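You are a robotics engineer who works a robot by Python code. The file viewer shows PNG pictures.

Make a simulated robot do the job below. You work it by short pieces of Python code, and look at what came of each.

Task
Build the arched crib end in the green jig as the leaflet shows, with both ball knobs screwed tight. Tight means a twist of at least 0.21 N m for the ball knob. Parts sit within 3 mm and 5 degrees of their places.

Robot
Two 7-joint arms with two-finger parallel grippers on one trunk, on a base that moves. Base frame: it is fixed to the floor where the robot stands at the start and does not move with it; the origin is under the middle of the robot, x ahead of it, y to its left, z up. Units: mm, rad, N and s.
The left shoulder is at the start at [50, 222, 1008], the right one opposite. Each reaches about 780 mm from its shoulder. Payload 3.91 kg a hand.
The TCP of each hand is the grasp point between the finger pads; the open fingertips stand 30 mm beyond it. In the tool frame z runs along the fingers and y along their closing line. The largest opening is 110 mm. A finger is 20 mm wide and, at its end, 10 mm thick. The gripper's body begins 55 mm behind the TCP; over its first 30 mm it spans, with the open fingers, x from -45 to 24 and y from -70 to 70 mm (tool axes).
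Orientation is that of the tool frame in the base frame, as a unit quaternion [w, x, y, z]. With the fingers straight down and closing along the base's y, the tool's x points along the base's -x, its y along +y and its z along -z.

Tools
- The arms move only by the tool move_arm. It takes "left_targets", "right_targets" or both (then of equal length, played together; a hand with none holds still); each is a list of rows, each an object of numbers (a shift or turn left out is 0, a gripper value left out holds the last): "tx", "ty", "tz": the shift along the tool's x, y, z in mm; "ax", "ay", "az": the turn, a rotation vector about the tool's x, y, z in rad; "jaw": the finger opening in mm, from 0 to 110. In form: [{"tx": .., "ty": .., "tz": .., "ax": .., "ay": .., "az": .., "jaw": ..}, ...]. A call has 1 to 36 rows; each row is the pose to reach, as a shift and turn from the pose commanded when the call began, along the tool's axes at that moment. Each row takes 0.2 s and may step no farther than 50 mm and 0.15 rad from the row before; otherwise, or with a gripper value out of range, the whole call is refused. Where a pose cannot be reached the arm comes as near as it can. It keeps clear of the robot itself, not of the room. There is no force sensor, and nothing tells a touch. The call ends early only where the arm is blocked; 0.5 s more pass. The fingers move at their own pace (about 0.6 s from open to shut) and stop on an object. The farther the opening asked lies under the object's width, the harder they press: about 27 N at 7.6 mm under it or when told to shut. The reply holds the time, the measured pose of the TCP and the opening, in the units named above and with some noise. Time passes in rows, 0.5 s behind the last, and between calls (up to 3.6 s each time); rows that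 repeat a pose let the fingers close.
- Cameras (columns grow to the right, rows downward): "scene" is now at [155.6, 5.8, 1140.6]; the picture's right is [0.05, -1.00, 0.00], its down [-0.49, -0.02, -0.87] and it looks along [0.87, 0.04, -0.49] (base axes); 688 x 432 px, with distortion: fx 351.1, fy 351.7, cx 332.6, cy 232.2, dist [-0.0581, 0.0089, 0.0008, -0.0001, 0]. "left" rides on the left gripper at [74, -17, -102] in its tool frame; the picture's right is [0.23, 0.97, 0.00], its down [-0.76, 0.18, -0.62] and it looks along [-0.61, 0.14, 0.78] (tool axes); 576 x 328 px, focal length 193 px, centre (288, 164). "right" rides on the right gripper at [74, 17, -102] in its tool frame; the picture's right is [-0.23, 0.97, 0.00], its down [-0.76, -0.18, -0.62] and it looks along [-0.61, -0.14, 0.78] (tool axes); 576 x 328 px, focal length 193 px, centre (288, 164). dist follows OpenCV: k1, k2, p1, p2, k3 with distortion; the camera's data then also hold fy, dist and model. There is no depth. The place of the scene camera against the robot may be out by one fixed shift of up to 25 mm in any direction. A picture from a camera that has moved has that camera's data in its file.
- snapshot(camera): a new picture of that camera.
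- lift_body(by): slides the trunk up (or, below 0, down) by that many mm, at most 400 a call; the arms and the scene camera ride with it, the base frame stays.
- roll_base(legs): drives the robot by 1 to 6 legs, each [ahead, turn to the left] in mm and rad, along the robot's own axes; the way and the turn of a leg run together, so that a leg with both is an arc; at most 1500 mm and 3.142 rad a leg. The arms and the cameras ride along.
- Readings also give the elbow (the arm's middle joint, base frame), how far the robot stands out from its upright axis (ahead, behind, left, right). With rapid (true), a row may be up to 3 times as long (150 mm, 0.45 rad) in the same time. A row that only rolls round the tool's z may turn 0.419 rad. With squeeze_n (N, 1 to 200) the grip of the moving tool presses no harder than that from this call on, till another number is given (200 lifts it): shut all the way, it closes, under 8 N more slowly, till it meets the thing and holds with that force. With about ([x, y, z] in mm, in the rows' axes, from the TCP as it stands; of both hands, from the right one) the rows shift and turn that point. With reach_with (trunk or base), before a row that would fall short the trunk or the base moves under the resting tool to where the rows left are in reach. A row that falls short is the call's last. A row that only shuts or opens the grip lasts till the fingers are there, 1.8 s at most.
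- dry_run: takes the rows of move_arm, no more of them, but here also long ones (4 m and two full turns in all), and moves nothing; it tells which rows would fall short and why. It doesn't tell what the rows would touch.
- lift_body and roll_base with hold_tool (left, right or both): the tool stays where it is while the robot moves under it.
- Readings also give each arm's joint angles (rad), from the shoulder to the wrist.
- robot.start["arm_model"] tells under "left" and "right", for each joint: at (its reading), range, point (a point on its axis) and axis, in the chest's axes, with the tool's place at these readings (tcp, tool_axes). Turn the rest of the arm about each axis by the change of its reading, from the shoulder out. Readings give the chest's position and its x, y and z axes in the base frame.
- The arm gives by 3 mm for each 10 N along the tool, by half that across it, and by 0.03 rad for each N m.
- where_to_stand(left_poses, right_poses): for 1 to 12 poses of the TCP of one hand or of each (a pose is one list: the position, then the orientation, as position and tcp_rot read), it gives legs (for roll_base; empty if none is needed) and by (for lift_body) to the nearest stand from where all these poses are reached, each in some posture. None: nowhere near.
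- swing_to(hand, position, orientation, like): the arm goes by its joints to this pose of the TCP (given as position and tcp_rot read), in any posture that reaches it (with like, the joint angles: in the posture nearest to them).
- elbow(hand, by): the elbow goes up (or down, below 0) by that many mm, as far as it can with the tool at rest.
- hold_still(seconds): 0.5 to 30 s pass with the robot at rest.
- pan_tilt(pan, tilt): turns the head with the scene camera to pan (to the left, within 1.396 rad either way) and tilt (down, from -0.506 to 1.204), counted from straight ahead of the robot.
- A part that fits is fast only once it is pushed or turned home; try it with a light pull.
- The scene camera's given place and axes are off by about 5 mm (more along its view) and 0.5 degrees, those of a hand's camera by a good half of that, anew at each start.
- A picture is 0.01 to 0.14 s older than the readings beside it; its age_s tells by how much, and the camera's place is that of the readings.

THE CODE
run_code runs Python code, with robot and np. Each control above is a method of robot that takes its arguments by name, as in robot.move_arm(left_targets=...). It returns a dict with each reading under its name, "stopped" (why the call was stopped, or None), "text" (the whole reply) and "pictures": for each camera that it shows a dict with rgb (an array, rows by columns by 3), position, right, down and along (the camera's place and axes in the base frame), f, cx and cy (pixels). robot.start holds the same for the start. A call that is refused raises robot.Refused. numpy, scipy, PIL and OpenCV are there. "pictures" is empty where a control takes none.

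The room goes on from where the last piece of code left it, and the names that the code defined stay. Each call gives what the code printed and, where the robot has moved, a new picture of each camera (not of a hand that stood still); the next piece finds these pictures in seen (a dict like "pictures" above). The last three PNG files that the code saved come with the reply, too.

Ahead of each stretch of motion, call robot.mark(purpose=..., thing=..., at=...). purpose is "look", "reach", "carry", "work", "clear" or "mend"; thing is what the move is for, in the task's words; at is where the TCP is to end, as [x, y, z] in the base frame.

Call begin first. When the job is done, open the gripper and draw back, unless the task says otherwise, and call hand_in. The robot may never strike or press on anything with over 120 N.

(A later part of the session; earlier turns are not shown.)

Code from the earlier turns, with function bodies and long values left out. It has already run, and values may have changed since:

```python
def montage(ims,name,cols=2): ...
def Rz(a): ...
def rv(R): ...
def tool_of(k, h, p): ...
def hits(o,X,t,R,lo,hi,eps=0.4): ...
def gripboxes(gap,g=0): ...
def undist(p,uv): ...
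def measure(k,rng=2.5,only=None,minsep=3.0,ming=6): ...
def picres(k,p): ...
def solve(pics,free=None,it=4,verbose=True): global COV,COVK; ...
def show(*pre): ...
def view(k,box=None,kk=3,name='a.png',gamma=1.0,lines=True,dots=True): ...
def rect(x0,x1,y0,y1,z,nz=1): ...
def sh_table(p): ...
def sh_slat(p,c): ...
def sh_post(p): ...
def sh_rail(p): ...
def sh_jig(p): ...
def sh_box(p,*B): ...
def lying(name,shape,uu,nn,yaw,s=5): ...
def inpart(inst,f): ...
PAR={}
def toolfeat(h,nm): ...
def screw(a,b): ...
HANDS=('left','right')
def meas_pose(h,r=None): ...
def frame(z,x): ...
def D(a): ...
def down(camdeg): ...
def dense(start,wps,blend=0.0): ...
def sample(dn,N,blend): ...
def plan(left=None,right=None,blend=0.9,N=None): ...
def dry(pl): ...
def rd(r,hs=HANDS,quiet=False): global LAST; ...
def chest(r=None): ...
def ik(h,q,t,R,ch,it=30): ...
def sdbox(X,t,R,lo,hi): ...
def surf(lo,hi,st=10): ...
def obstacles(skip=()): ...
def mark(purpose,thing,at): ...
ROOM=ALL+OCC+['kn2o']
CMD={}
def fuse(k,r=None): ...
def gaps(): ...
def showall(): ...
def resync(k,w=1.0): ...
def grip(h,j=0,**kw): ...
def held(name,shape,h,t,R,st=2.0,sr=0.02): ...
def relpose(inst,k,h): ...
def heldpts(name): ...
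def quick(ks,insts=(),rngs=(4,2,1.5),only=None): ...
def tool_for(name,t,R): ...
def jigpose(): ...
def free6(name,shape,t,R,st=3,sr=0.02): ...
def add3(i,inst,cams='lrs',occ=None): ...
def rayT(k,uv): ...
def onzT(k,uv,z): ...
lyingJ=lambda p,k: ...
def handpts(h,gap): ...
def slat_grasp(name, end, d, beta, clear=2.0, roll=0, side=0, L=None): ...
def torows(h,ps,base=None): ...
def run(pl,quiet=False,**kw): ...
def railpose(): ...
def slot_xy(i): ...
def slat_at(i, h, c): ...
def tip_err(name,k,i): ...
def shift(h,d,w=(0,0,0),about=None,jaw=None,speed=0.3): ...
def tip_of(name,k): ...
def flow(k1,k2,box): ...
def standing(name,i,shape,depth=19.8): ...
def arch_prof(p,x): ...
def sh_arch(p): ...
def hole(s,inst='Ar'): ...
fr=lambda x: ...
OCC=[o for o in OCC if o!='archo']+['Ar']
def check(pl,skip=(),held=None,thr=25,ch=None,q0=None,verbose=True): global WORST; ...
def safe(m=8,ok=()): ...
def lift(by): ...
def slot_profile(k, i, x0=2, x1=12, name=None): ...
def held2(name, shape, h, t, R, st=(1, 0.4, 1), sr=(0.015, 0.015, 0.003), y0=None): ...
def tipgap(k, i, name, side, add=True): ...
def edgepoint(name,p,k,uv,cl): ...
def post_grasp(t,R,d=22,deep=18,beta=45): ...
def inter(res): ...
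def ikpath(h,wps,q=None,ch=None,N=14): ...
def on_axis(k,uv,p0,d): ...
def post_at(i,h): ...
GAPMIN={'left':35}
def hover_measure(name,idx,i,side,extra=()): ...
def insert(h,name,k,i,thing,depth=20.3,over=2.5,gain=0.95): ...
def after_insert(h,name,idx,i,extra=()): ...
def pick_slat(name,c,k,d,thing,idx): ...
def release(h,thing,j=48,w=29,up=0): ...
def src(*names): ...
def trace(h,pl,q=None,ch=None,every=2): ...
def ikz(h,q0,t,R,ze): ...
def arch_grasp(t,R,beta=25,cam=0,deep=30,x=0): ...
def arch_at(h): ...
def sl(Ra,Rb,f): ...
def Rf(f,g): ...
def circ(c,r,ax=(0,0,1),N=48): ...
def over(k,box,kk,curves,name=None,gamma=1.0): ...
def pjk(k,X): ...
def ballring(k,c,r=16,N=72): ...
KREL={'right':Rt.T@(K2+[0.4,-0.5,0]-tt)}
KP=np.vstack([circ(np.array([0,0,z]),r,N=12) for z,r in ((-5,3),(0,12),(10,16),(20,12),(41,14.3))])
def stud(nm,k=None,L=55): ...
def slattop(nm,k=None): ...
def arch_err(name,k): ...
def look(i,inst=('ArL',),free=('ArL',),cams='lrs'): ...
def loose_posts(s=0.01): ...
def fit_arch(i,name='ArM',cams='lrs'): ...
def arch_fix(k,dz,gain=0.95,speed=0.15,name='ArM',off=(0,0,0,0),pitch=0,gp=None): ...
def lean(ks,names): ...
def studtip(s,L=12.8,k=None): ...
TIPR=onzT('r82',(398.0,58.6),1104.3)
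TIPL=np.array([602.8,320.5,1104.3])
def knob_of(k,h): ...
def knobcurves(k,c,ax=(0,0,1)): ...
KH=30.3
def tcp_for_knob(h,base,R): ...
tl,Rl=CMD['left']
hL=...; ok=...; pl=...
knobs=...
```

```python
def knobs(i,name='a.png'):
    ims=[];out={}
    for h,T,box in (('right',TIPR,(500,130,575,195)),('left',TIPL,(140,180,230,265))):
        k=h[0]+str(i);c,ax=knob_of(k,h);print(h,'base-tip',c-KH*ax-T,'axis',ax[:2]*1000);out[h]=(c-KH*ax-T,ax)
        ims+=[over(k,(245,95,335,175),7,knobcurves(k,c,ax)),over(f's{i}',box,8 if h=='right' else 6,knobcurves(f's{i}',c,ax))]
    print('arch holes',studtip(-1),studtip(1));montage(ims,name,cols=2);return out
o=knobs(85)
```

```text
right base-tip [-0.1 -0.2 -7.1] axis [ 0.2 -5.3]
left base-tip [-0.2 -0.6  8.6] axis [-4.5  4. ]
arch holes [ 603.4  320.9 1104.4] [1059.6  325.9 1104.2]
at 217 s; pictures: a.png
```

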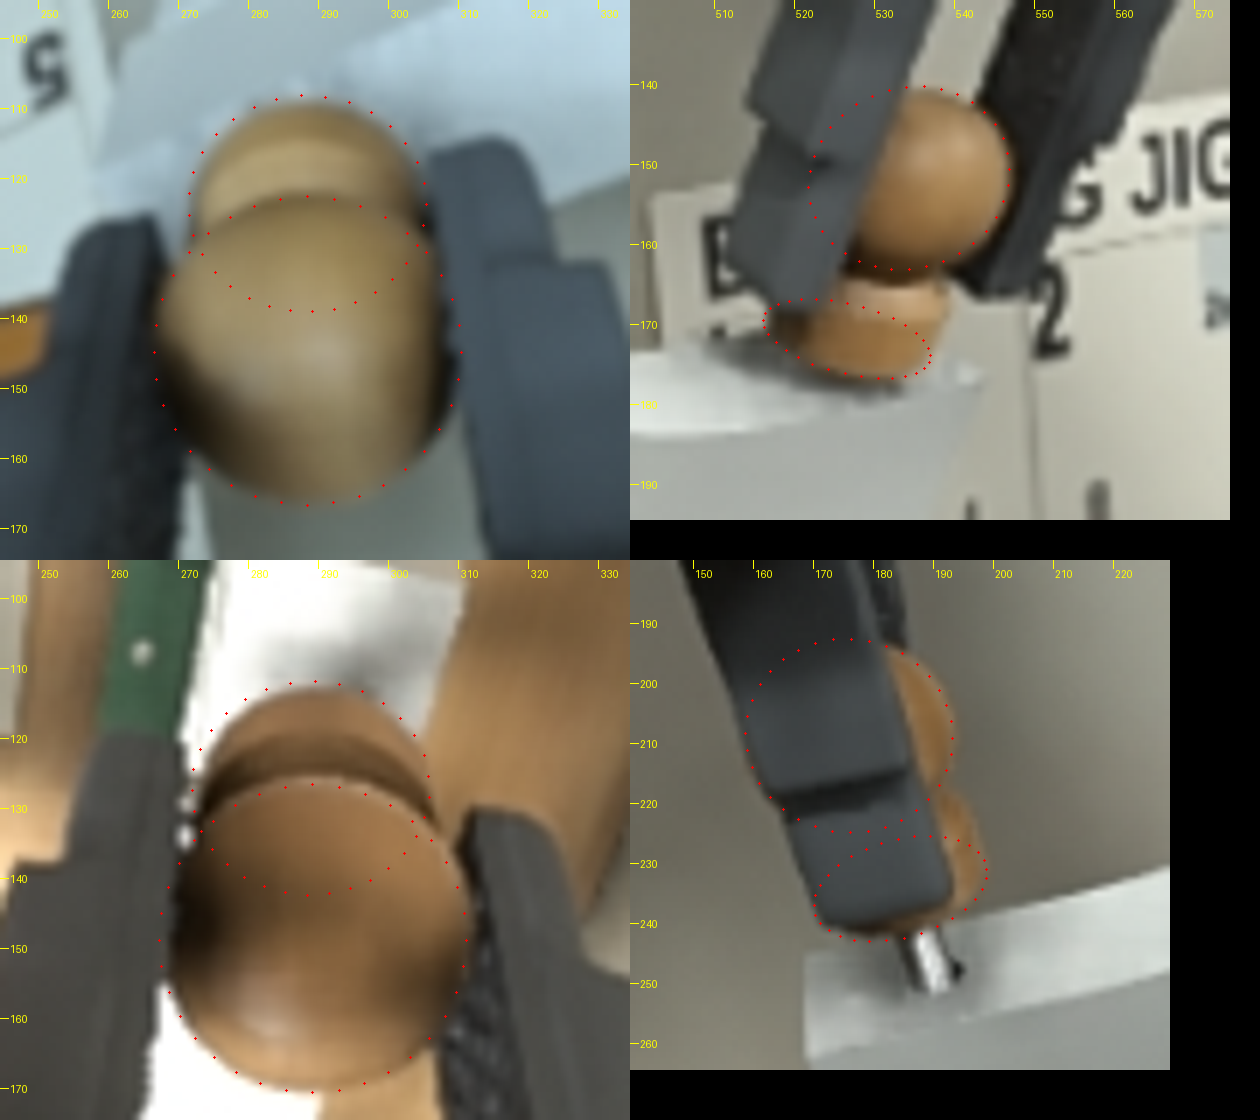

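```python
WLl=shift('left',[0.3,0.8,-15.5],[0.003,0.003,0],CMD['left'][0]-[0,0,41],speed=0.09)
WRr=shift('right',[0.2,0.3,-3.5],speed=0.05)
mark('work','ball knobs (onto their studs)',WLl[0])
r=run(plan(left=[WLl],right=[WRr]),quiet=True)
ks=look(86,(),('Top',));o=knobs(86)
```

```text
left [ 605.5  319.3 1144.7] err [ 1.5 -2.1  6.6] mrad [ 4.2 -3.5 -6.3] gap 29.2
right [1059.3  324.9 1136.8] err [-0.  -1.2  4.8] mrad [10.3 -1.3 -2.9] gap 28.4
fit: {'l86': (27, 0.75), 'r86': (86, 0.45), 's86': (200, 0.49)}
l86. x=-0.4(0.2) y=1.0(0.2) z=0.4(0.3) a=0.8m(0.6) b=0.5m(0.7) c=-1.9m(0.8)
r86. x=-0.7(0.1) y=0.4(0.1) z=-0.5(0.2) a=2.6m(0.5) b=0.2m(0.6) c=1.0m(0.6)
s86. x=0.3(0.2) y=-0.5(0.2) z=0.6(0.4) a=-0.6m(0.5) b=-0.5m(0.4) c=-1.4m(0.4)
Top. x=0.2(0.1) y=0.6(0.1) z=0.0(0.2) a=-4.0m(0.9) b=1.6m(0.7) c=0.3m(0.6)
right base-tip [ 0.1 -0.2 -7.2] axis [ 1.2 -7.3]
left base-tip [ 1.8 -1.1  0.4] axis [-1.2 -6.1]
arch holes [ 603.5  321.3 1104.2] [1059.7  325.8 1104.2]
at 218 s; pictures: scene, left, a.png
```

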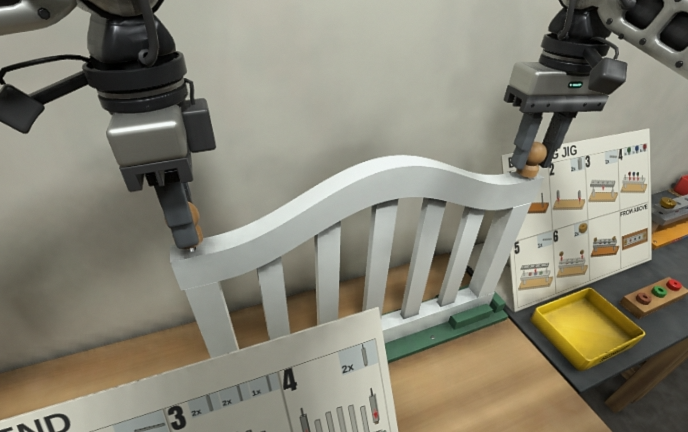

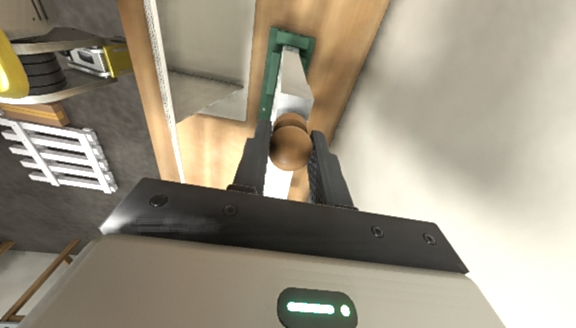

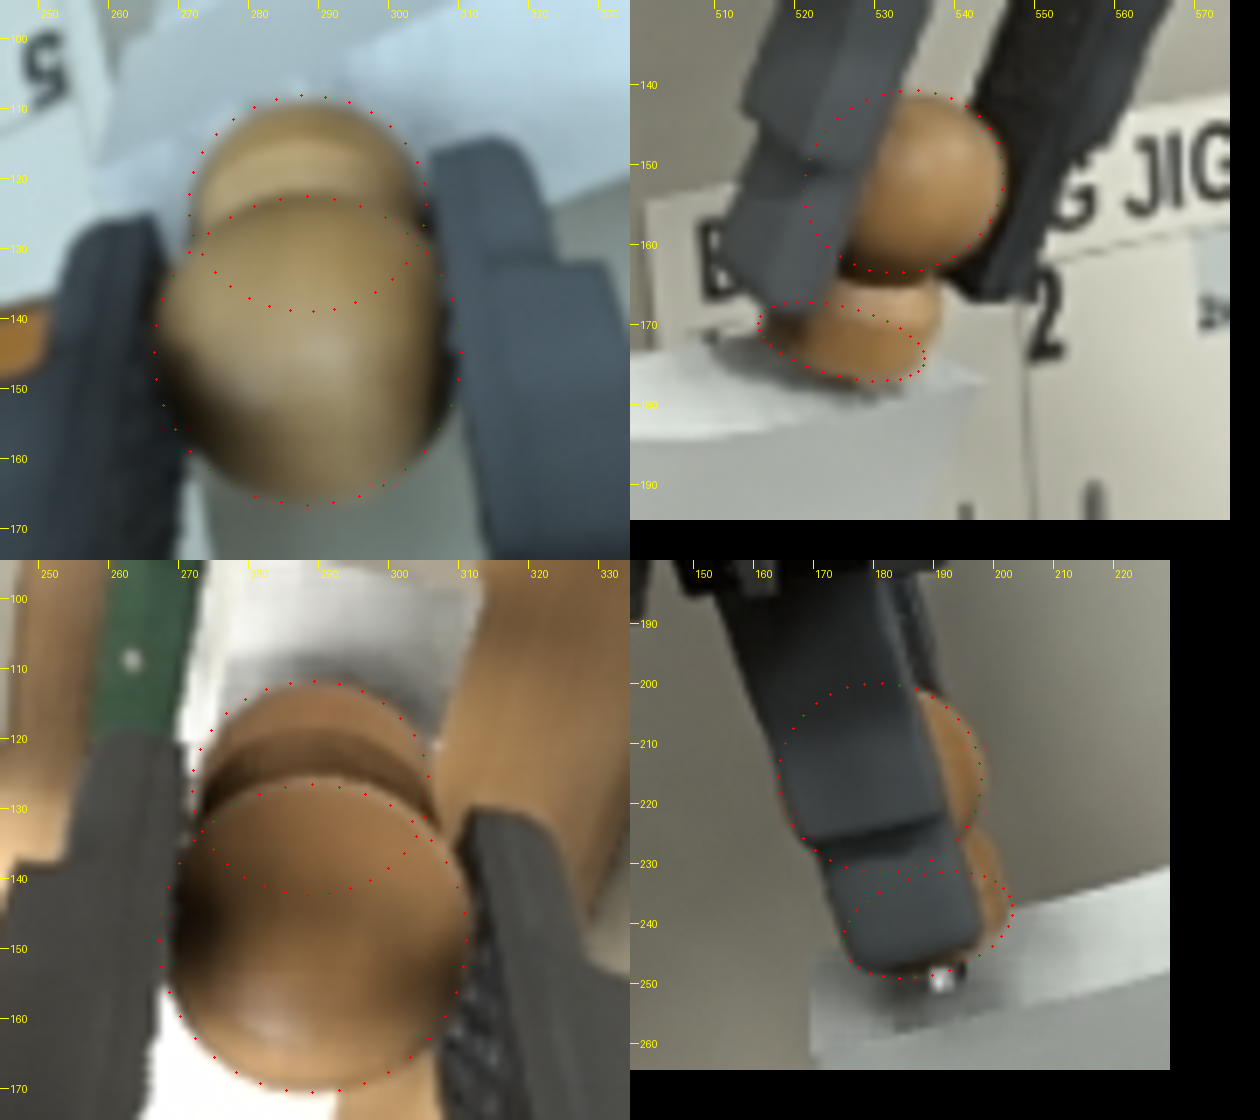

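```python
TIPL=np.array([603.0,321.0,1104.3])
WLl=shift('left',[-1.3,0.9,8.3],speed=0.08)
mark('mend','ball knob 1 (centre it on the stud)',WLl[0])
r=run(plan(left=[WLl]),quiet=True)
ks=look(87,(),('Top',));o=knobs(87)
```

```text
left [ 603.7  321.7 1144.9] err [ 1.  -0.5 -1.5] mrad [-4.  -1.3 -3.5] gap 28.8
fit: {'l87': (30, 0.57), 'r87': (86, 0.38), 's87': (199, 0.43)}
l87. x=-1.3(0.2) y=0.7(0.2) z=0.2(0.4) a=-0.7m(0.6) b=-0.3m(0.7) c=0.0m(0.8)
r87. x=-0.4(0.1) y=0.2(0.2) z=-0.8(0.2) a=2.3m(0.5) b=0.8m(0.6) c=0.4m(0.6)
s87. x=1.2(0.2) y=-0.9(0.2) z=0.2(0.4) a=0.2m(0.5) b=0.3m(0.4) c=-0.9m(0.4)
Top. x=-0.5(0.1) y=0.8(0.1) z=-0.0(0.2) a=-3.2m(0.9) b=2.4m(0.7) c=2.1m(0.6)
right base-tip [ 0.3  0.4 -7.1] axis [ 1.  -6.8]
left base-tip [0.2 0.1 0.5] axis [2.3 1.3]
arch holes [ 602.8  321.  1104.4] [1059.   326.3 1103.9]
at 219 s; pictures: scene, a.png
```

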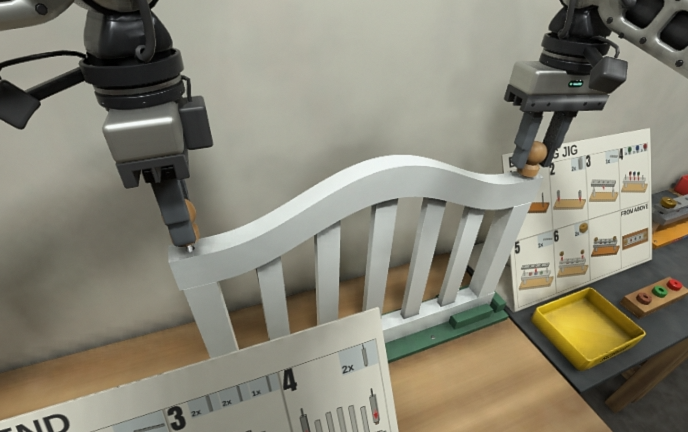

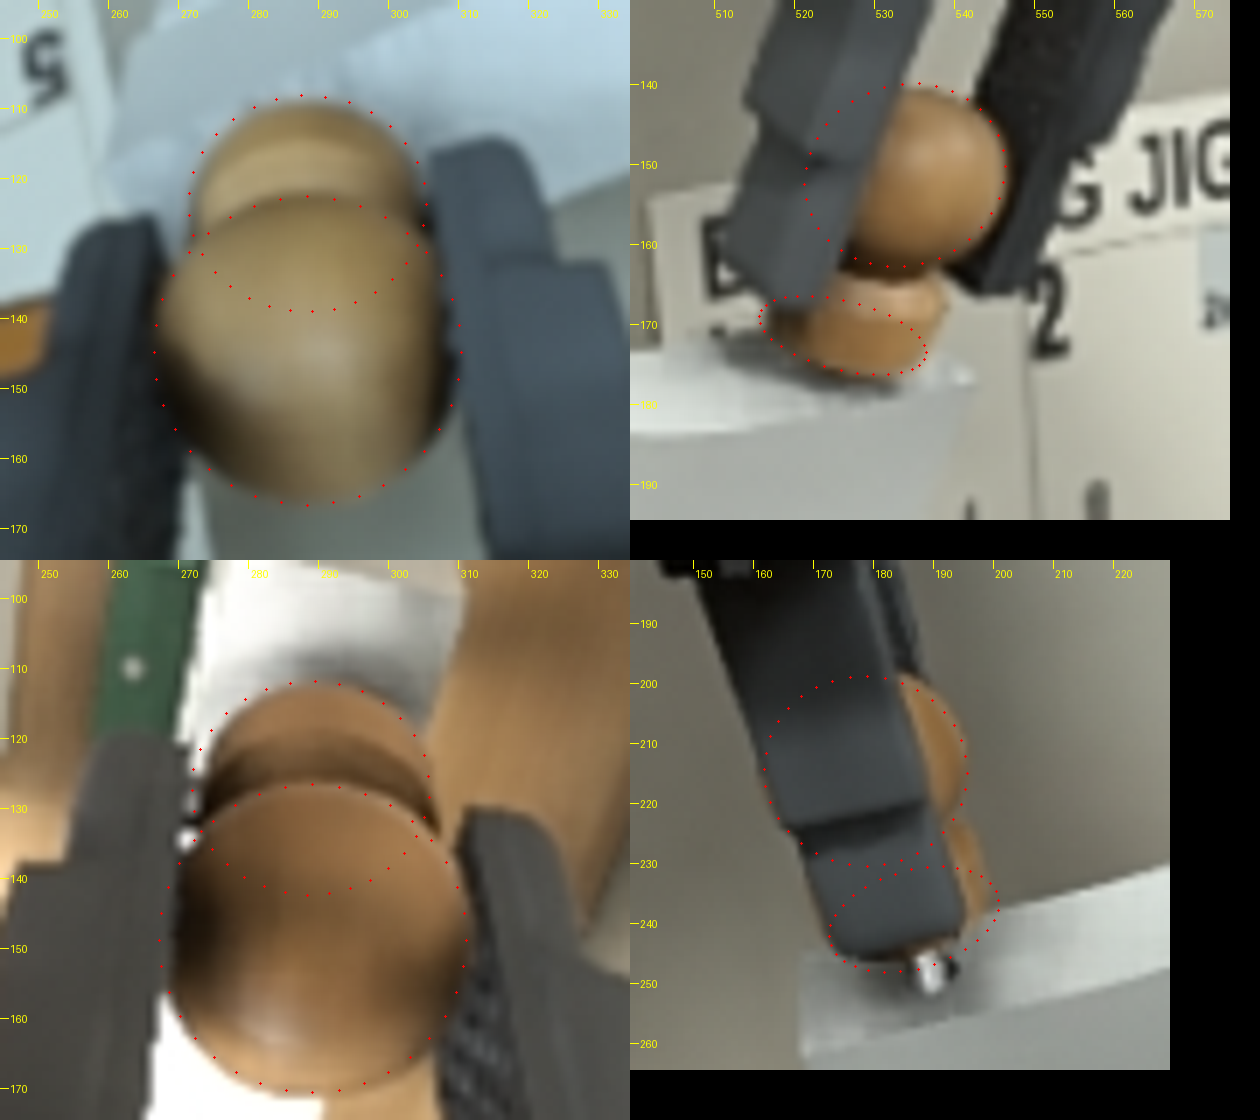

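```python
KREL['left']=np.array([0.8,-0.2,10.0])
WLl=shift('left',[0.1,0.3,-4.5],speed=0.03)
mark('work','ball knob 1 (onto its stud)',WLl[0]-[0,0,4])
r=run(plan(left=[WLl]),quiet=True)
ks=look(88,(),('Top',));o=knobs(88)
```

```text
left [ 605.1  321.2 1140.8] err [ 2.4 -1.3 -1.1] mrad [-4.  -1.3 -6.2] gap 28.8
fit: {'l88': (31, 0.56), 'r88': (86, 0.45), 's88': (199, 0.48)}
l88. x=0.5(0.2) y=0.6(0.2) z=0.6(0.3) a=-0.9m(0.6) b=-0.6m(0.7) c=-2.0m(0.8)
r88. x=-0.5(0.1) y=0.1(0.2) z=-0.6(0.2) a=2.3m(0.5) b=0.9m(0.6) c=0.4m(0.6)
s88. x=0.9(0.2) y=-1.0(0.2) z=0.3(0.4) a=0.2m(0.5) b=0.0m(0.4) c=-1.1m(0.4)
Top. x=-0.3(0.1) y=0.8(0.1) z=0.0(0.2) a=-3.1m(0.9) b=1.8m(0.7) c=1.6m(0.6)
right base-tip [ 0.2  0.4 -7. ] axis [ 0.7 -7.1]
left base-tip [ 0.1  0.  -2.9] axis [2.  0.8]
arch holes [ 603.   321.1 1104.3] [1059.2  326.2 1104.1]
at 220 s; pictures: scene, left, a.png
```

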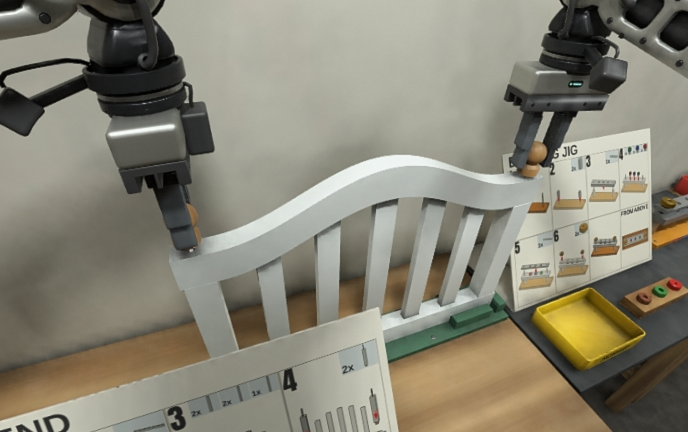

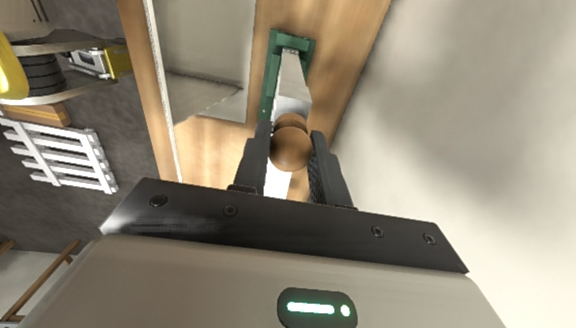

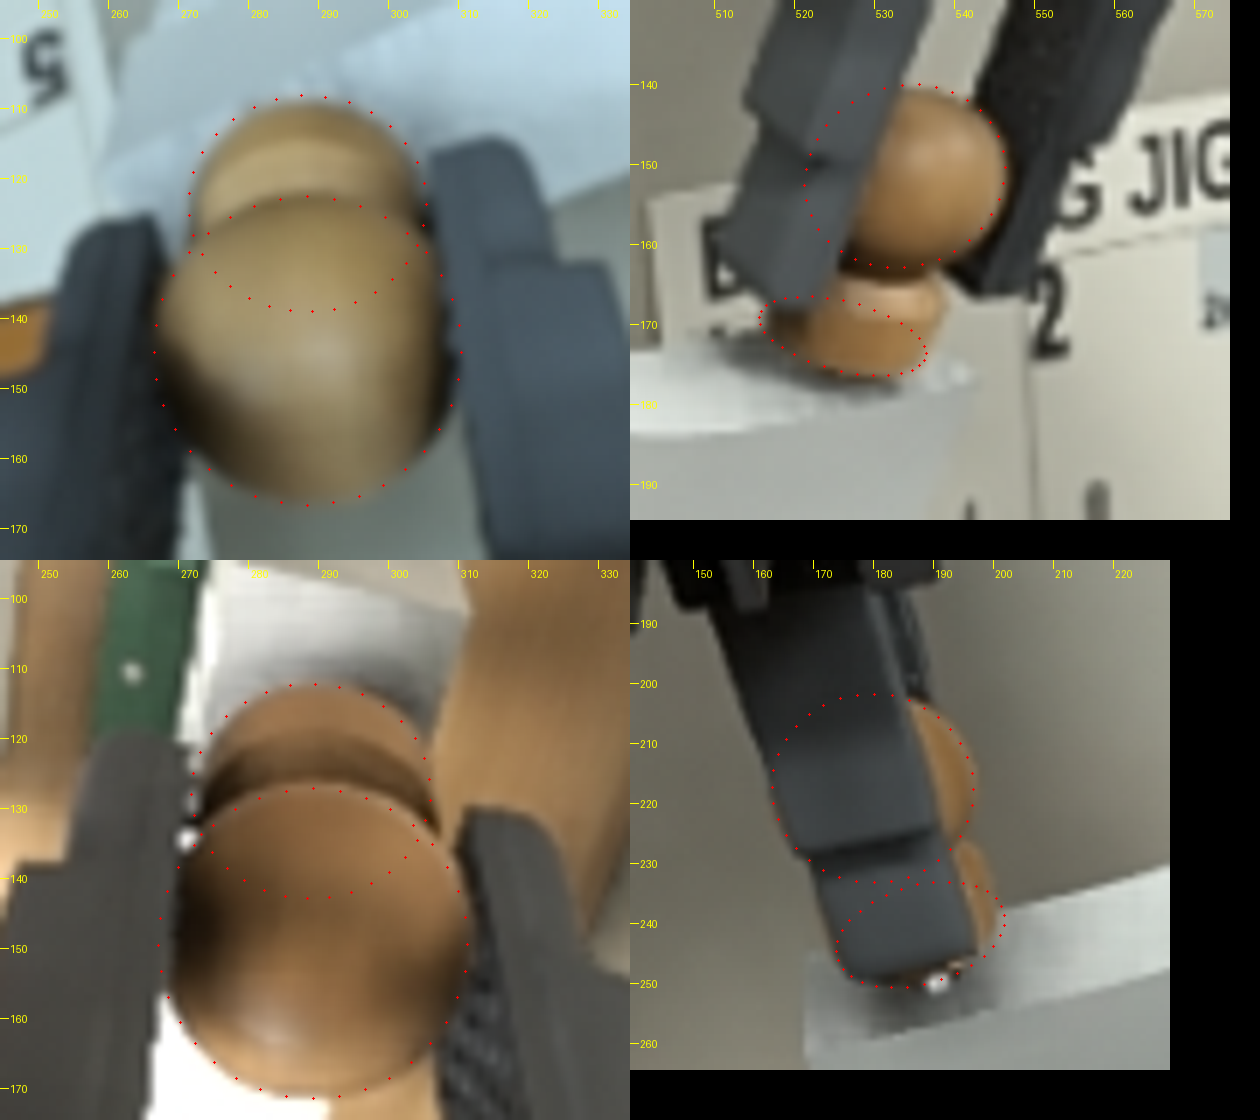

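```python
def rollrows(h,ang,dz,n,jaw,pre=0,dz0=0,start=None):
    t,R=start or CMD[h];ps=[]
    for i in range(pre): ps.append((t+[0,0,dz0*(i+1)/pre],R,jaw))
    for i in range(n):
        f=(i+1)/n;ps.append((t+[0,0,dz0]+R[:,2]*dz*f,R@Rz(ang*f),jaw))
    return ps
pl={'left':rollrows('left',5.4,1.0,14,0,3,-6.2),'right':rollrows('right',5.4,0.3,14,0,3,0)}
res=check(pl,thr=25);gi=inter(res)
print(torows('left',pl['left'])[-2:])
if dry(pl) and safe(5):
    mark('work','ball knobs (screw on)',pl['left'][-1][0])
    try:
        r=run(pl,squeeze_n=18)
        ks=look(89,(),('Top',));o=knobs(89)
    except robot.Refused as e: print('refused',e)
```

```text
left rows 17 ikerr 0.000 end q [1.69, 0.18, -1.43, 1.39, -1.49, 1.76, -2.61] elbow [ 344.4  206.4 1269.9] reach 476 | J4 max 1.39 J6 max 1.76 J7 -2.61..2.76
   near: {'fing-PL': (8.9, 11.5), 'fing-Top': (13.6, 16.0)}
right rows 17 ikerr 0.000 end q [1.51, 1.13, -1.18, 1.33, -1.68, 1.9, 2.63] elbow [1085.2   53.9 1231.3] reach 486 | J4 max 1.33 J6 max 1.90 J7 -2.76..2.63
   near: {'fing-PR': (8.4, 15.5), 'fing-Top': (10.7, 15.5)}
between the arms: (271.8, 'hous', 'cam', 4.5)
[{'tx': -0.018599944200084387, 'ty': -0.01859994420002753, 'tz': 7.12851562865527, 'ax': 1.5103652780653035e-18, 'ay': -1.2360463882436015e-18, 'az': 5.014285714285714, 'jaw': 0.0}, {'tx': -0.018599944200034375, 'ty': -0.01859994420003436, 'tz': 7.199944200083797, 'ax': -1.3204338946770178e-18, 'ay': -1.8700521246091747e-18, 'az': 5.4, 'jaw': 0.0}]
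dry: every row is in reach
t 224.3 chest [ 600.9 -137.9 1231.1]
left [ 605.   321.1 1134.8] err [ 2.3 -1.5  0.1] mrad [-4.1 -4.6 -0.3] gap 28.8 elbow [ 347.9  206.2 1266.2] q [1.68, 0.18, -1.41, 1.38, -1.49, 1.77, -2.61]
right [1059.3  325.  1135.9] err [-0.1 -1.   4.2] mrad [ 2.  -1.1  6.3] gap 28.6 elbow [1084.4   54.8 1227.6] q [1.5, 1.13, -1.14, 1.33, -1.7, 1.92, 2.63]
fit: {'l89': (99, 0.88), 'r89': (85, 0.65), 's89': (202, 0.5)}
l89. x=-1.0(0.1) y=1.2(0.1) z=-0.2(0.3) a=-1.4m(0.5) b=-1.0m(0.4) c=-2.6m(0.3)
r89. x=-0.7(0.1) y=0.9(0.1) z=-2.7(0.3) a=-0.2m(0.5) b=0.8m(0.4) c=-0.4m(0.4)
s89. x=-0.0(0.2) y=-0.6(0.2) z=0.4(0.3) a=-0.4m(0.5) b=-0.9m(0.4) c=-1.4m(0.4)
Top. x=-0.5(0.1) y=0.2(0.1) z=0.1(0.2) a=0.5m(1.1) b=0.8m(0.6) c=1.3m(0.5)
right base-tip [-0.5 -0.1 -8.9] axis [-1.4  1.3]
left base-tip [ 0.2 -0.4 -9. ] axis [-0.1  0.3]
arch holes [ 602.7  320.4 1104.1] [1059.   325.4 1104.4]
at 224 s; pictures: scene, right, left, a.png
```

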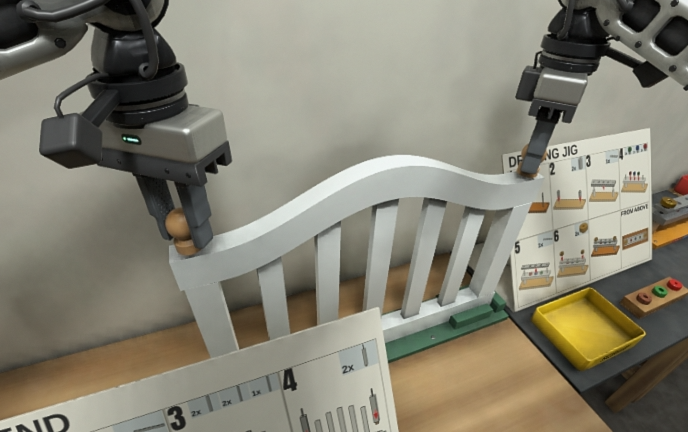

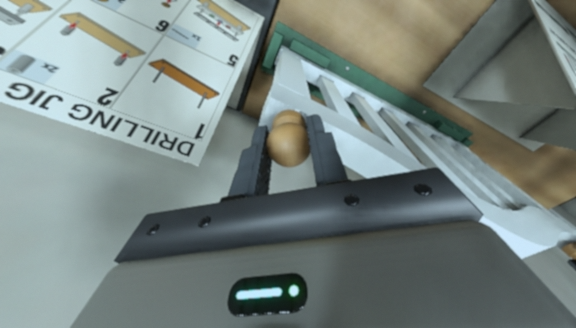

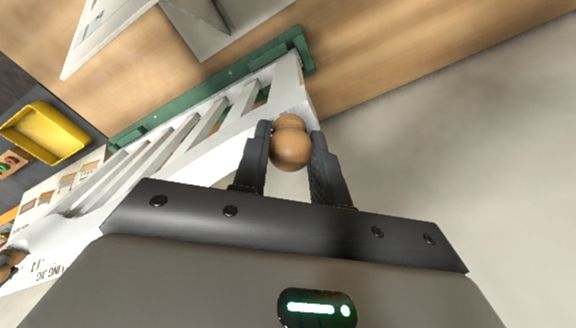

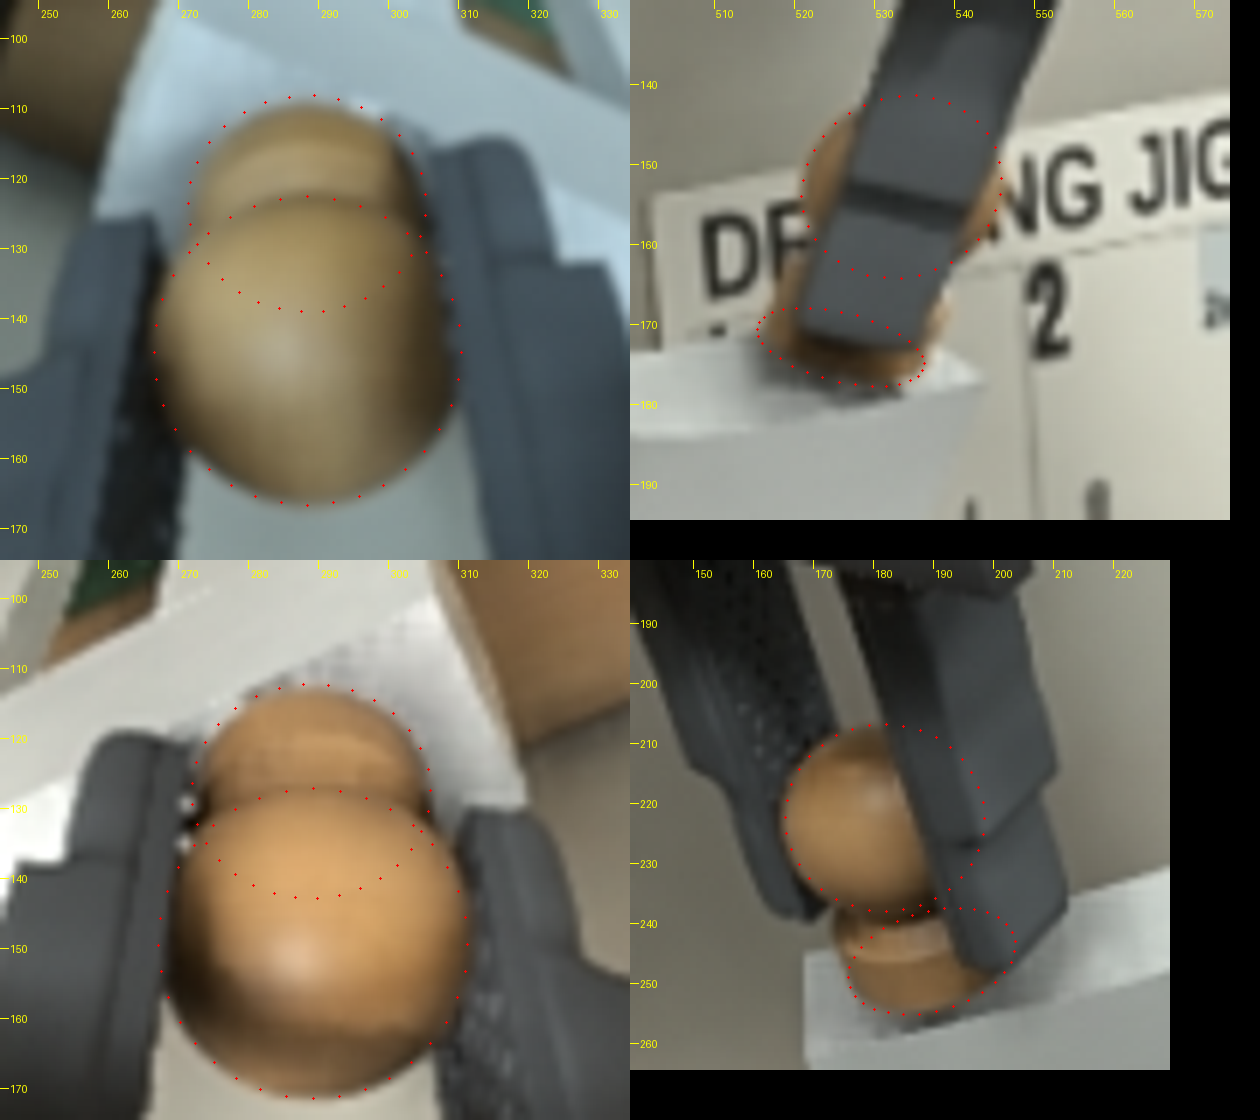

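```python
def cycle(h,up=0,dxy=(0,0),back=5.4,ang=5.4,dz=1.4,n=13,opn=41):
    t,R=CMD[h];ps=[(t,R,opn)]
    t1=t+[dxy[0],dxy[1],up];nb=int(np.ceil(back/0.4155))
    for i in range(nb): f=(i+1)/nb;ps.append((t+(t1-t)*min(1,3*f),R@Rz(-back*f),opn))
    R1=R@Rz(-back);ps.append((t1,R1,0))
    return ps+rollrows(h,ang,dz,n,0,start=(t1,R1))
pl={'left':cycle('left',0.5),'right':cycle('right',2.0)}
res=check(pl,thr=20);gi=inter(res)
if dry(pl) and safe(4):
    mark('work','ball knobs (screw on)',pl['left'][-1][0])
    try:
        r=run(pl)
        ks=look(90,(),('Top',));o=knobs(90)
    except robot.Refused as e: print('refused',e)
```

```text
left rows 28 ikerr 0.000 end q [1.68, 0.18, -1.41, 1.39, -1.5, 1.77, -2.61] elbow [ 344.8  206.9 1266.4] reach 476 | J4 max 1.39 J6 max 1.77 J7 -2.61..2.77
   near: {'fing-PL': (8.8, 23.0), 'fing-Top': (12.8, 26.5)}
right rows 28 ikerr 0.000 end q [1.49, 1.13, -1.14, 1.32, -1.69, 1.91, 2.63] elbow [1084.8   54.9 1228.6] reach 486 | J4 max 1.33 J6 max 1.91 J7 -2.76..2.63
   near: {'fing-PR': (8.4, 26.5), 'fing-Top': (10.1, 0.0)}
between the arms: (271.7, 'cam', 'hous', 4.5)
dry: every row is in reach
t 231.5 chest [ 601.1 -137.6 1231.5]
left [ 603.   321.  1132.8] err [ 0.3 -1.6 -1. ] mrad [-4.2 -4.6 -6.3] gap 29.7 elbow [ 343.7  205.2 1266.4] q [1.68, 0.18, -1.41, 1.39, -1.5, 1.76, -2.61]
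right [1057.8  325.3 1135.7] err [-1.5 -0.7  3.4] mrad [ 2.6 -9.1  0.2] gap 29.8 elbow [1083.3   58.9 1227.6] q [1.48, 1.13, -1.12, 1.33, -1.71, 1.93, 2.64]
fit: {'l90': (96, 0.6), 'r90': (91, 0.77), 's90': (203, 0.48)}
l90. x=0.1(0.1) y=0.7(0.1) z=0.7(0.3) a=-1.6m(0.5) b=-1.1m(0.4) c=0.3m(0.3)
r90. x=-1.1(0.1) y=0.3(0.1) z=-1.8(0.3) a=0.5m(0.5) b=0.6m(0.4) c=0.4m(0.4)
s90. x=0.4(0.2) y=-0.7(0.2) z=0.2(0.3) a=-0.1m(0.5) b=-0.7m(0.4) c=-1.2m(0.4)
Top. x=-0.3(0.1) y=0.2(0.1) z=-0.1(0.2) a=-1.0m(1.1) b=0.7m(0.6) c=-0.8m(0.5)
right base-tip [-1.2  0.1 -9.7] axis [-6.2  2. ]
left base-tip [ -0.5   0.1 -11.3] axis [-1.4  0.8]
arch holes [ 602.9  321.  1103.9] [1059.2  325.  1104.3]
at 231 s; pictures: scene, a.png
```

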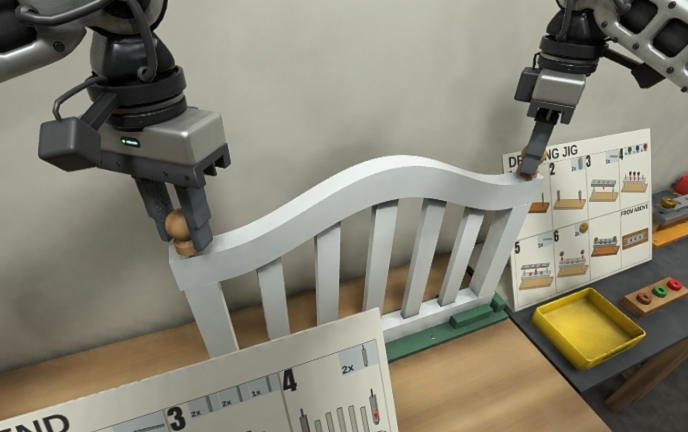

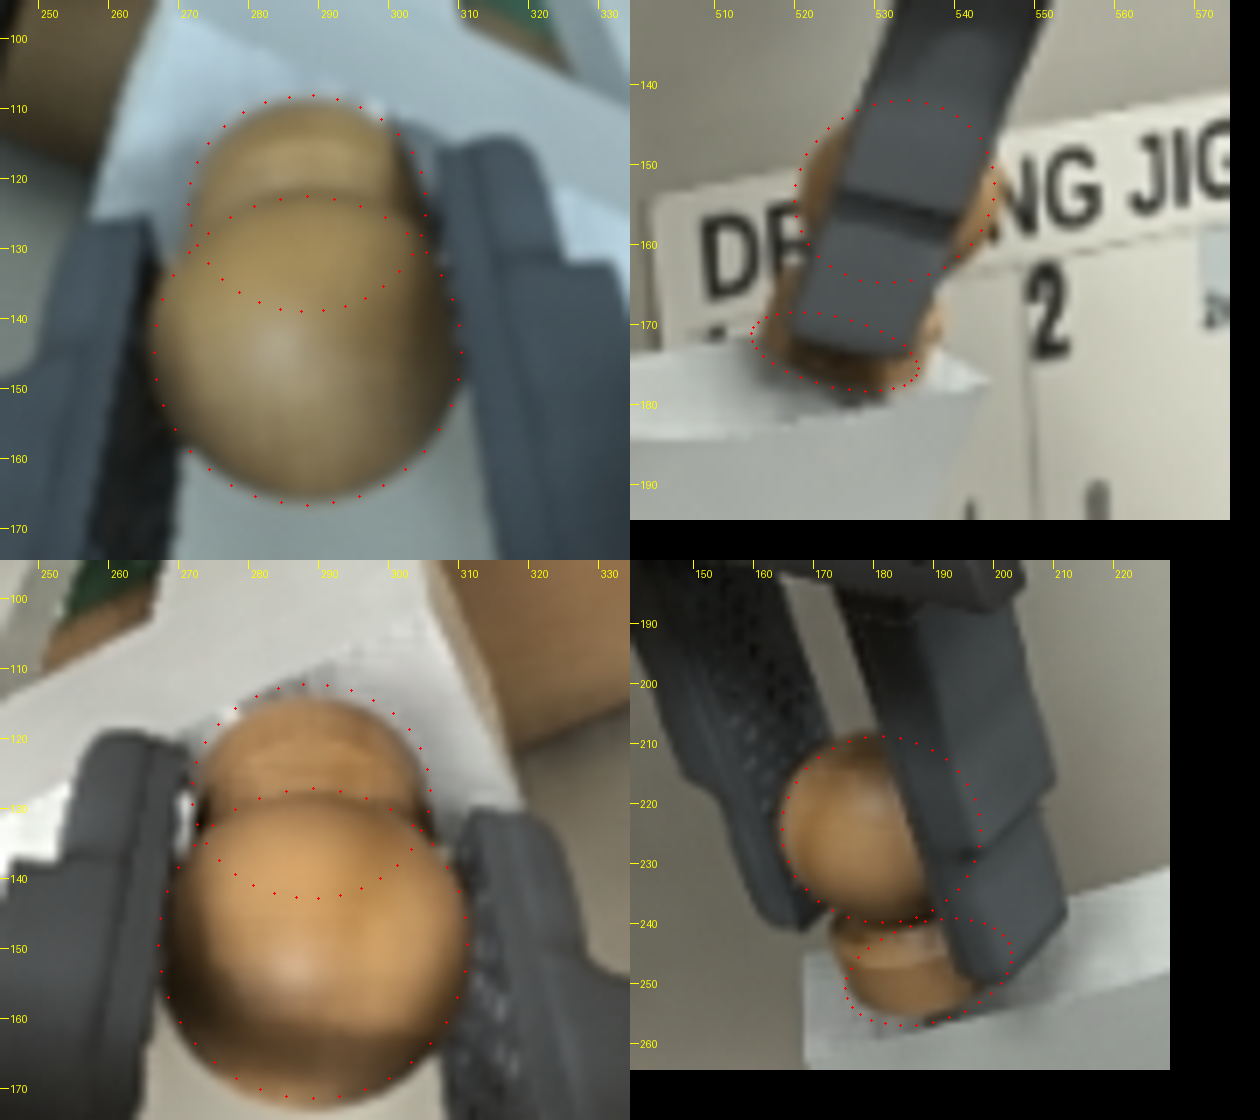

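```python
def adv(a,b):
    f1=flow(a,b,(164,226,186,240))[0];f2=flow(a,b,(172,243,192,258))[0];f0=flow(a,b,(164,262,200,296))[0]
    g1=flow(a,b,(516,143,527,162))[0];g2=flow(a,b,(512,160,521,175))[0];g0=flow(a,b,(500,180,548,205))[0]
    print('left ball',f1,'base',f2,'arch',f0,'| right ball',g1,'base',g2,'arch',g0)
adv('s89','s90')
for T in (TIPL,TIPR): print('px per mm down',pjk('s90',T-[0,0,1])-pjk('s90',T))
def gapview(i,name='b.png'):
    ims=[]
    for s,box,kk in ((-1,(160,225,215,270),14),(1,(505,150,555,190),15)):
        c=studtip(s,0);ims.append(over(f's{i}',box,kk,[pjk(f's{i}',circ(c,13.7,N=48))],gamma=0.8))
    montage(ims,name)
gapview(90)
```

```text
left ball [-0.3, 0.72] base [-0.39, 0.45] arch [-0.3, -0.08] | right ball [-0.2, 0.17] base [-0.15, 0.12] arch [-0.04, 0.26]
px per mm down [[0.2 0.7]]
px per mm down [[-0.2  0.6]]
at 231 s; pictures: b.png
```

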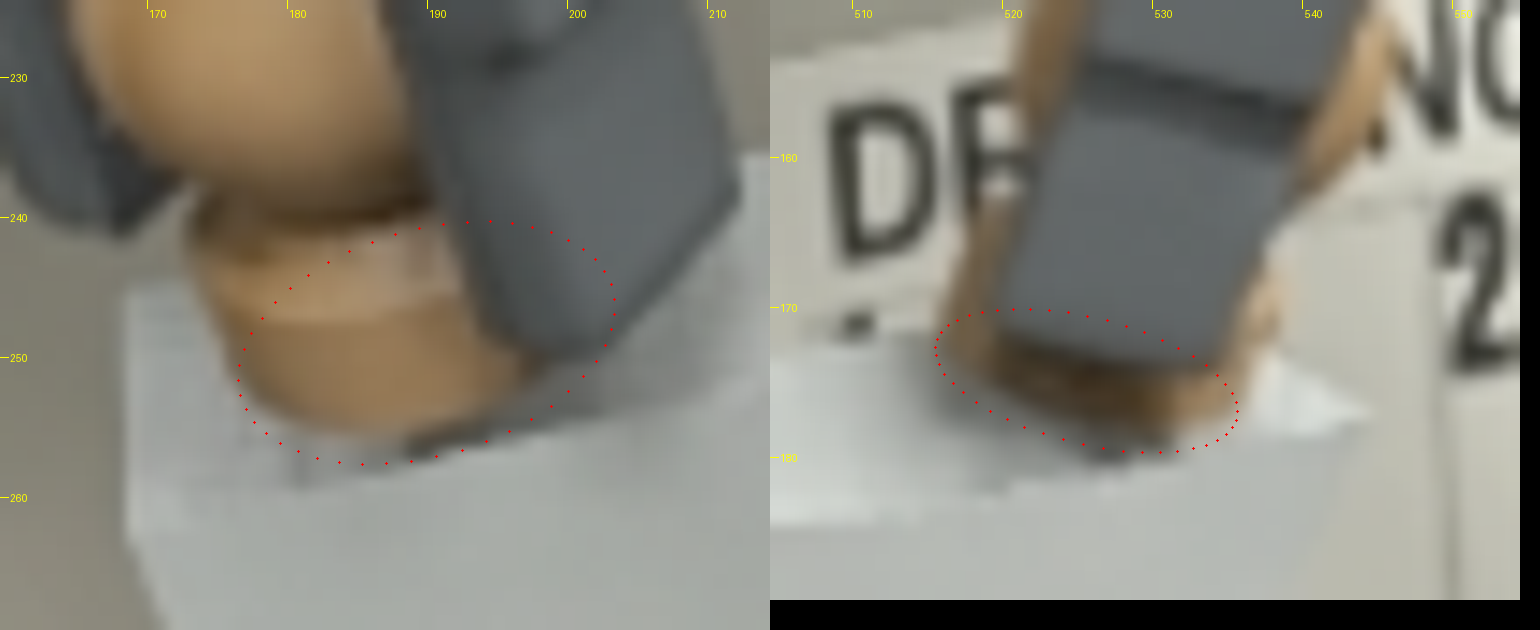

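```python
def do_cycle(i,L,Rr,**kw):
    pl={}
    if L is not None: pl['left']=cycle('left',**L)
    if Rr is not None: pl['right']=cycle('right',**Rr)
    res=check(pl,thr=8)
    if dry(pl) and safe(3):
        h=next(iter(pl));mark('work','ball knobs (screw on)',pl[h][-1][0])
        r=run(pl,quiet=True,**kw);ks=look(i,(),('Top',))
        for h in HANDS:
            t,R=tool_of(h[0]+str(i),h,PAR);print(h,'tool-cmd',t-CMD[h][0],'roll lag mrad %.1f'%(-1000*rv(CMD[h][1].T@R)[2]),'TCP over arch top',t-studtip(-1 if h=='left' else 1,0))
        gapview(i)
for i in (89,90):
    for h in HANDS:
        t,R=tool_of(h[0]+str(i),h,PAR);print(i,h,'roll lag mrad %.1f'%(-1000*rv(CMD[h][1].T@R)[2]))
do_cycle(91,dict(up=0.6,dz=1.1),dict(up=0.3,dxy=(0.5,0),dz=1.1));adv('s90','s91')
```

```text
89 left roll lag mrad -1.5
89 right roll lag mrad 3.3
90 left roll lag mrad -3.3
90 right roll lag mrad -2.1
left rows 28 ikerr 0.000 end q [1.68, 0.18, -1.41, 1.39, -1.5, 1.77, -2.61] elbow [ 344.6  207.2 1265.9] reach 475 | J4 max 1.39 J6 max 1.77 J7 -2.61..2.77
   near: {}
right rows 28 ikerr 0.000 end q [1.48, 1.13, -1.12, 1.33, -1.7, 1.92, 2.63] elbow [1084.9   55.2 1227. ] reach 486 | J4 max 1.33 J6 max 1.92 J7 -2.76..2.63
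   near: {}
dry: every row is in reach
left [ 602.8  321.2 1132.5] err [ 0.1 -1.4 -0.8] mrad [-3.  -3.  -0.3] gap 29.6
right [1058.5  326.  1133.9] err [-1.4 -0.1  2.4] mrad [ 6.1 -2.9  0.2] gap 29.4
fit: {'l91': (97, 0.84), 'r91': (91, 0.58), 's91': (203, 0.44)}
l91. x=-0.5(0.1) y=0.9(0.1) z=0.6(0.3) a=-0.3m(0.5) b=-0.7m(0.4) c=-0.4m(0.3)
r91. x=-1.1(0.1) y=0.9(0.1) z=-1.5(0.3) a=0.7m(0.5) b=0.8m(0.4) c=-0.1m(0.4)
s91. x=0.8(0.2) y=-1.1(0.2) z=0.4(0.4) a=0.2m(0.5) b=-0.1m(0.4) c=-0.5m(0.4)
Top. x=-0.5(0.1) y=0.4(0.1) z=0.1(0.2) a=-1.4m(1.1) b=0.7m(0.6) c=-2.0m(0.5)
left tool-cmd [ 0.1 -0.7  0.1] roll lag mrad 0.5 TCP over arch top [ 0.1  0.3 42.1]
right tool-cmd [-2.4  0.1  1.8] roll lag mrad -0.3 TCP over arch top [-1.5  1.2 41.7]
left ball [0.25, 0.95] base [-0.01, 0.15] arch [0.13, 0.38] | right ball [-0.04, 0.53] base [-0.15, 0.5] arch [-0.12, 0.42]
at 239 s; pictures: scene, b.png
```

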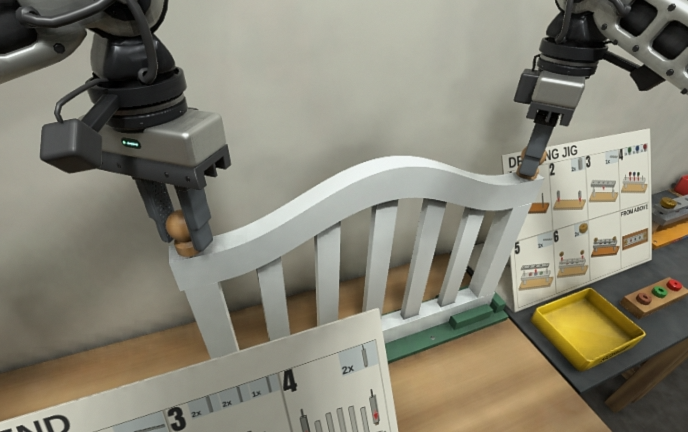

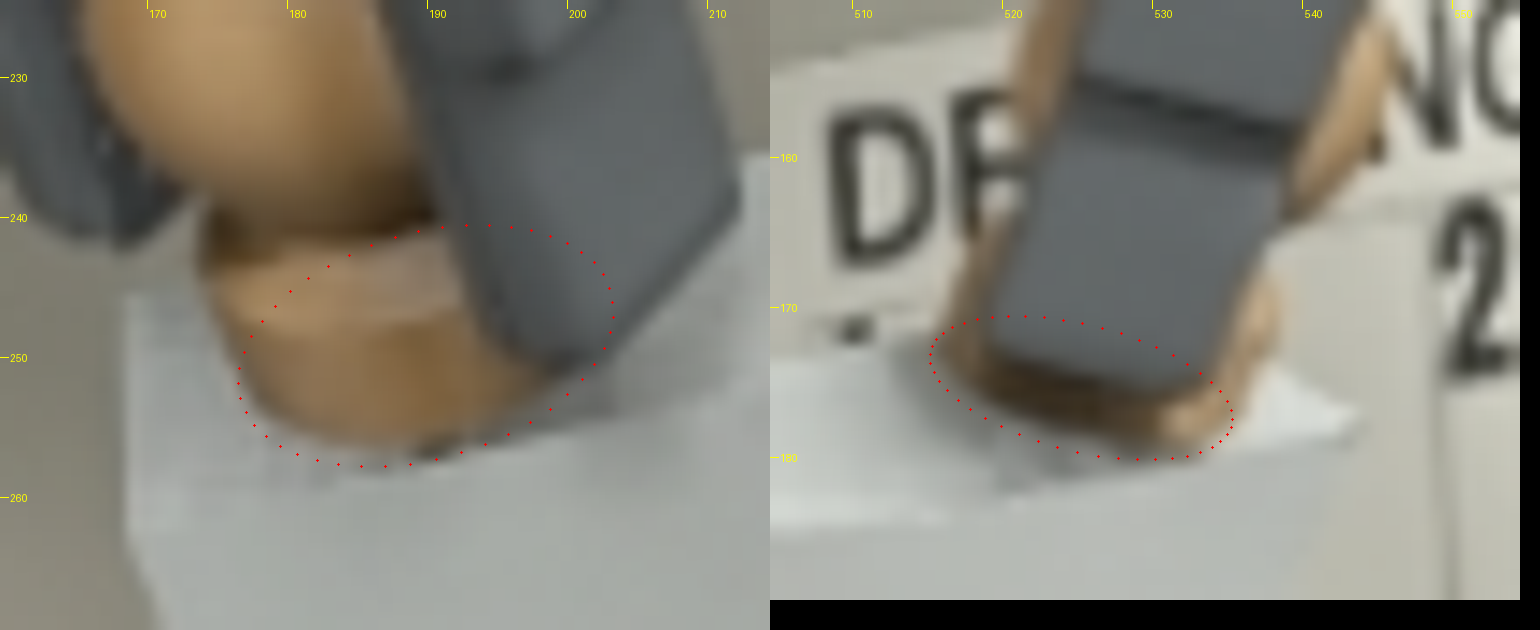

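```python
do_cycle(92,dict(up=0.3,dz=1.1),dict(up=0.3,dxy=(0.7,-0.3),dz=1.1));adv('s91','s92')
```

```text
left rows 28 ikerr 0.000 end q [1.68, 0.19, -1.42, 1.39, -1.5, 1.76, -2.61] elbow [ 344.2  207.1 1267.5] reach 475 | J4 max 1.39 J6 max 1.76 J7 -2.61..2.77
   near: {}
right rows 28 ikerr 0.000 end q [1.47, 1.13, -1.12, 1.33, -1.7, 1.91, 2.63] elbow [1085.5   54.4 1227.4] reach 486 | J4 max 1.33 J6 max 1.92 J7 -2.76..2.63
   near: {'fing-PR': (7.8, 27.0)}
dry: every row is in reach
left [ 605.1  323.1 1131.4] err [ 2.4  0.5 -1.1] mrad [-2.5 -5.8 -2.3] gap 29.5
right [1060.9  325.7 1132.2] err [ 0.4 -0.   1.5] mrad [ 4.1 -3.  -0.9] gap 29.5
fit: {'l92': (95, 0.59), 'r92': (87, 0.79), 's92': (203, 0.47)}
l92. x=-0.9(0.1) y=0.8(0.1) z=1.0(0.3) a=-2.9m(0.5) b=-1.1m(0.4) c=0.5m(0.3)
r92. x=-1.8(0.1) y=0.3(0.1) z=-2.3(0.3) a=1.1m(0.5) b=2.2m(0.4) c=0.5m(0.4)
s92. x=-0.0(0.2) y=-0.7(0.2) z=0.3(0.3) a=-0.4m(0.5) b=-1.0m(0.4) c=-1.0m(0.4)
Top. x=0.1(0.1) y=0.1(0.1) z=0.1(0.2) a=0.1m(1.1) b=-0.1m(0.6) c=-2.6m(0.5)
left tool-cmd [ 0.6 -0.3 -0.7] roll lag mrad -2.8 TCP over arch top [ 0.1  1.1 40.6]
right tool-cmd [-1.5 -0.3  1.5] roll lag mrad -3.0 TCP over arch top [-0.5  1.  40.3]
left ball [0.03, 2.05] base [0.44, 1.65] arch [0.66, 0.58] | right ball [0.3, 0.39] base [0.11, 0.55] arch [0.08, 0.55]
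at 246 s; pictures: scene, b.png
```

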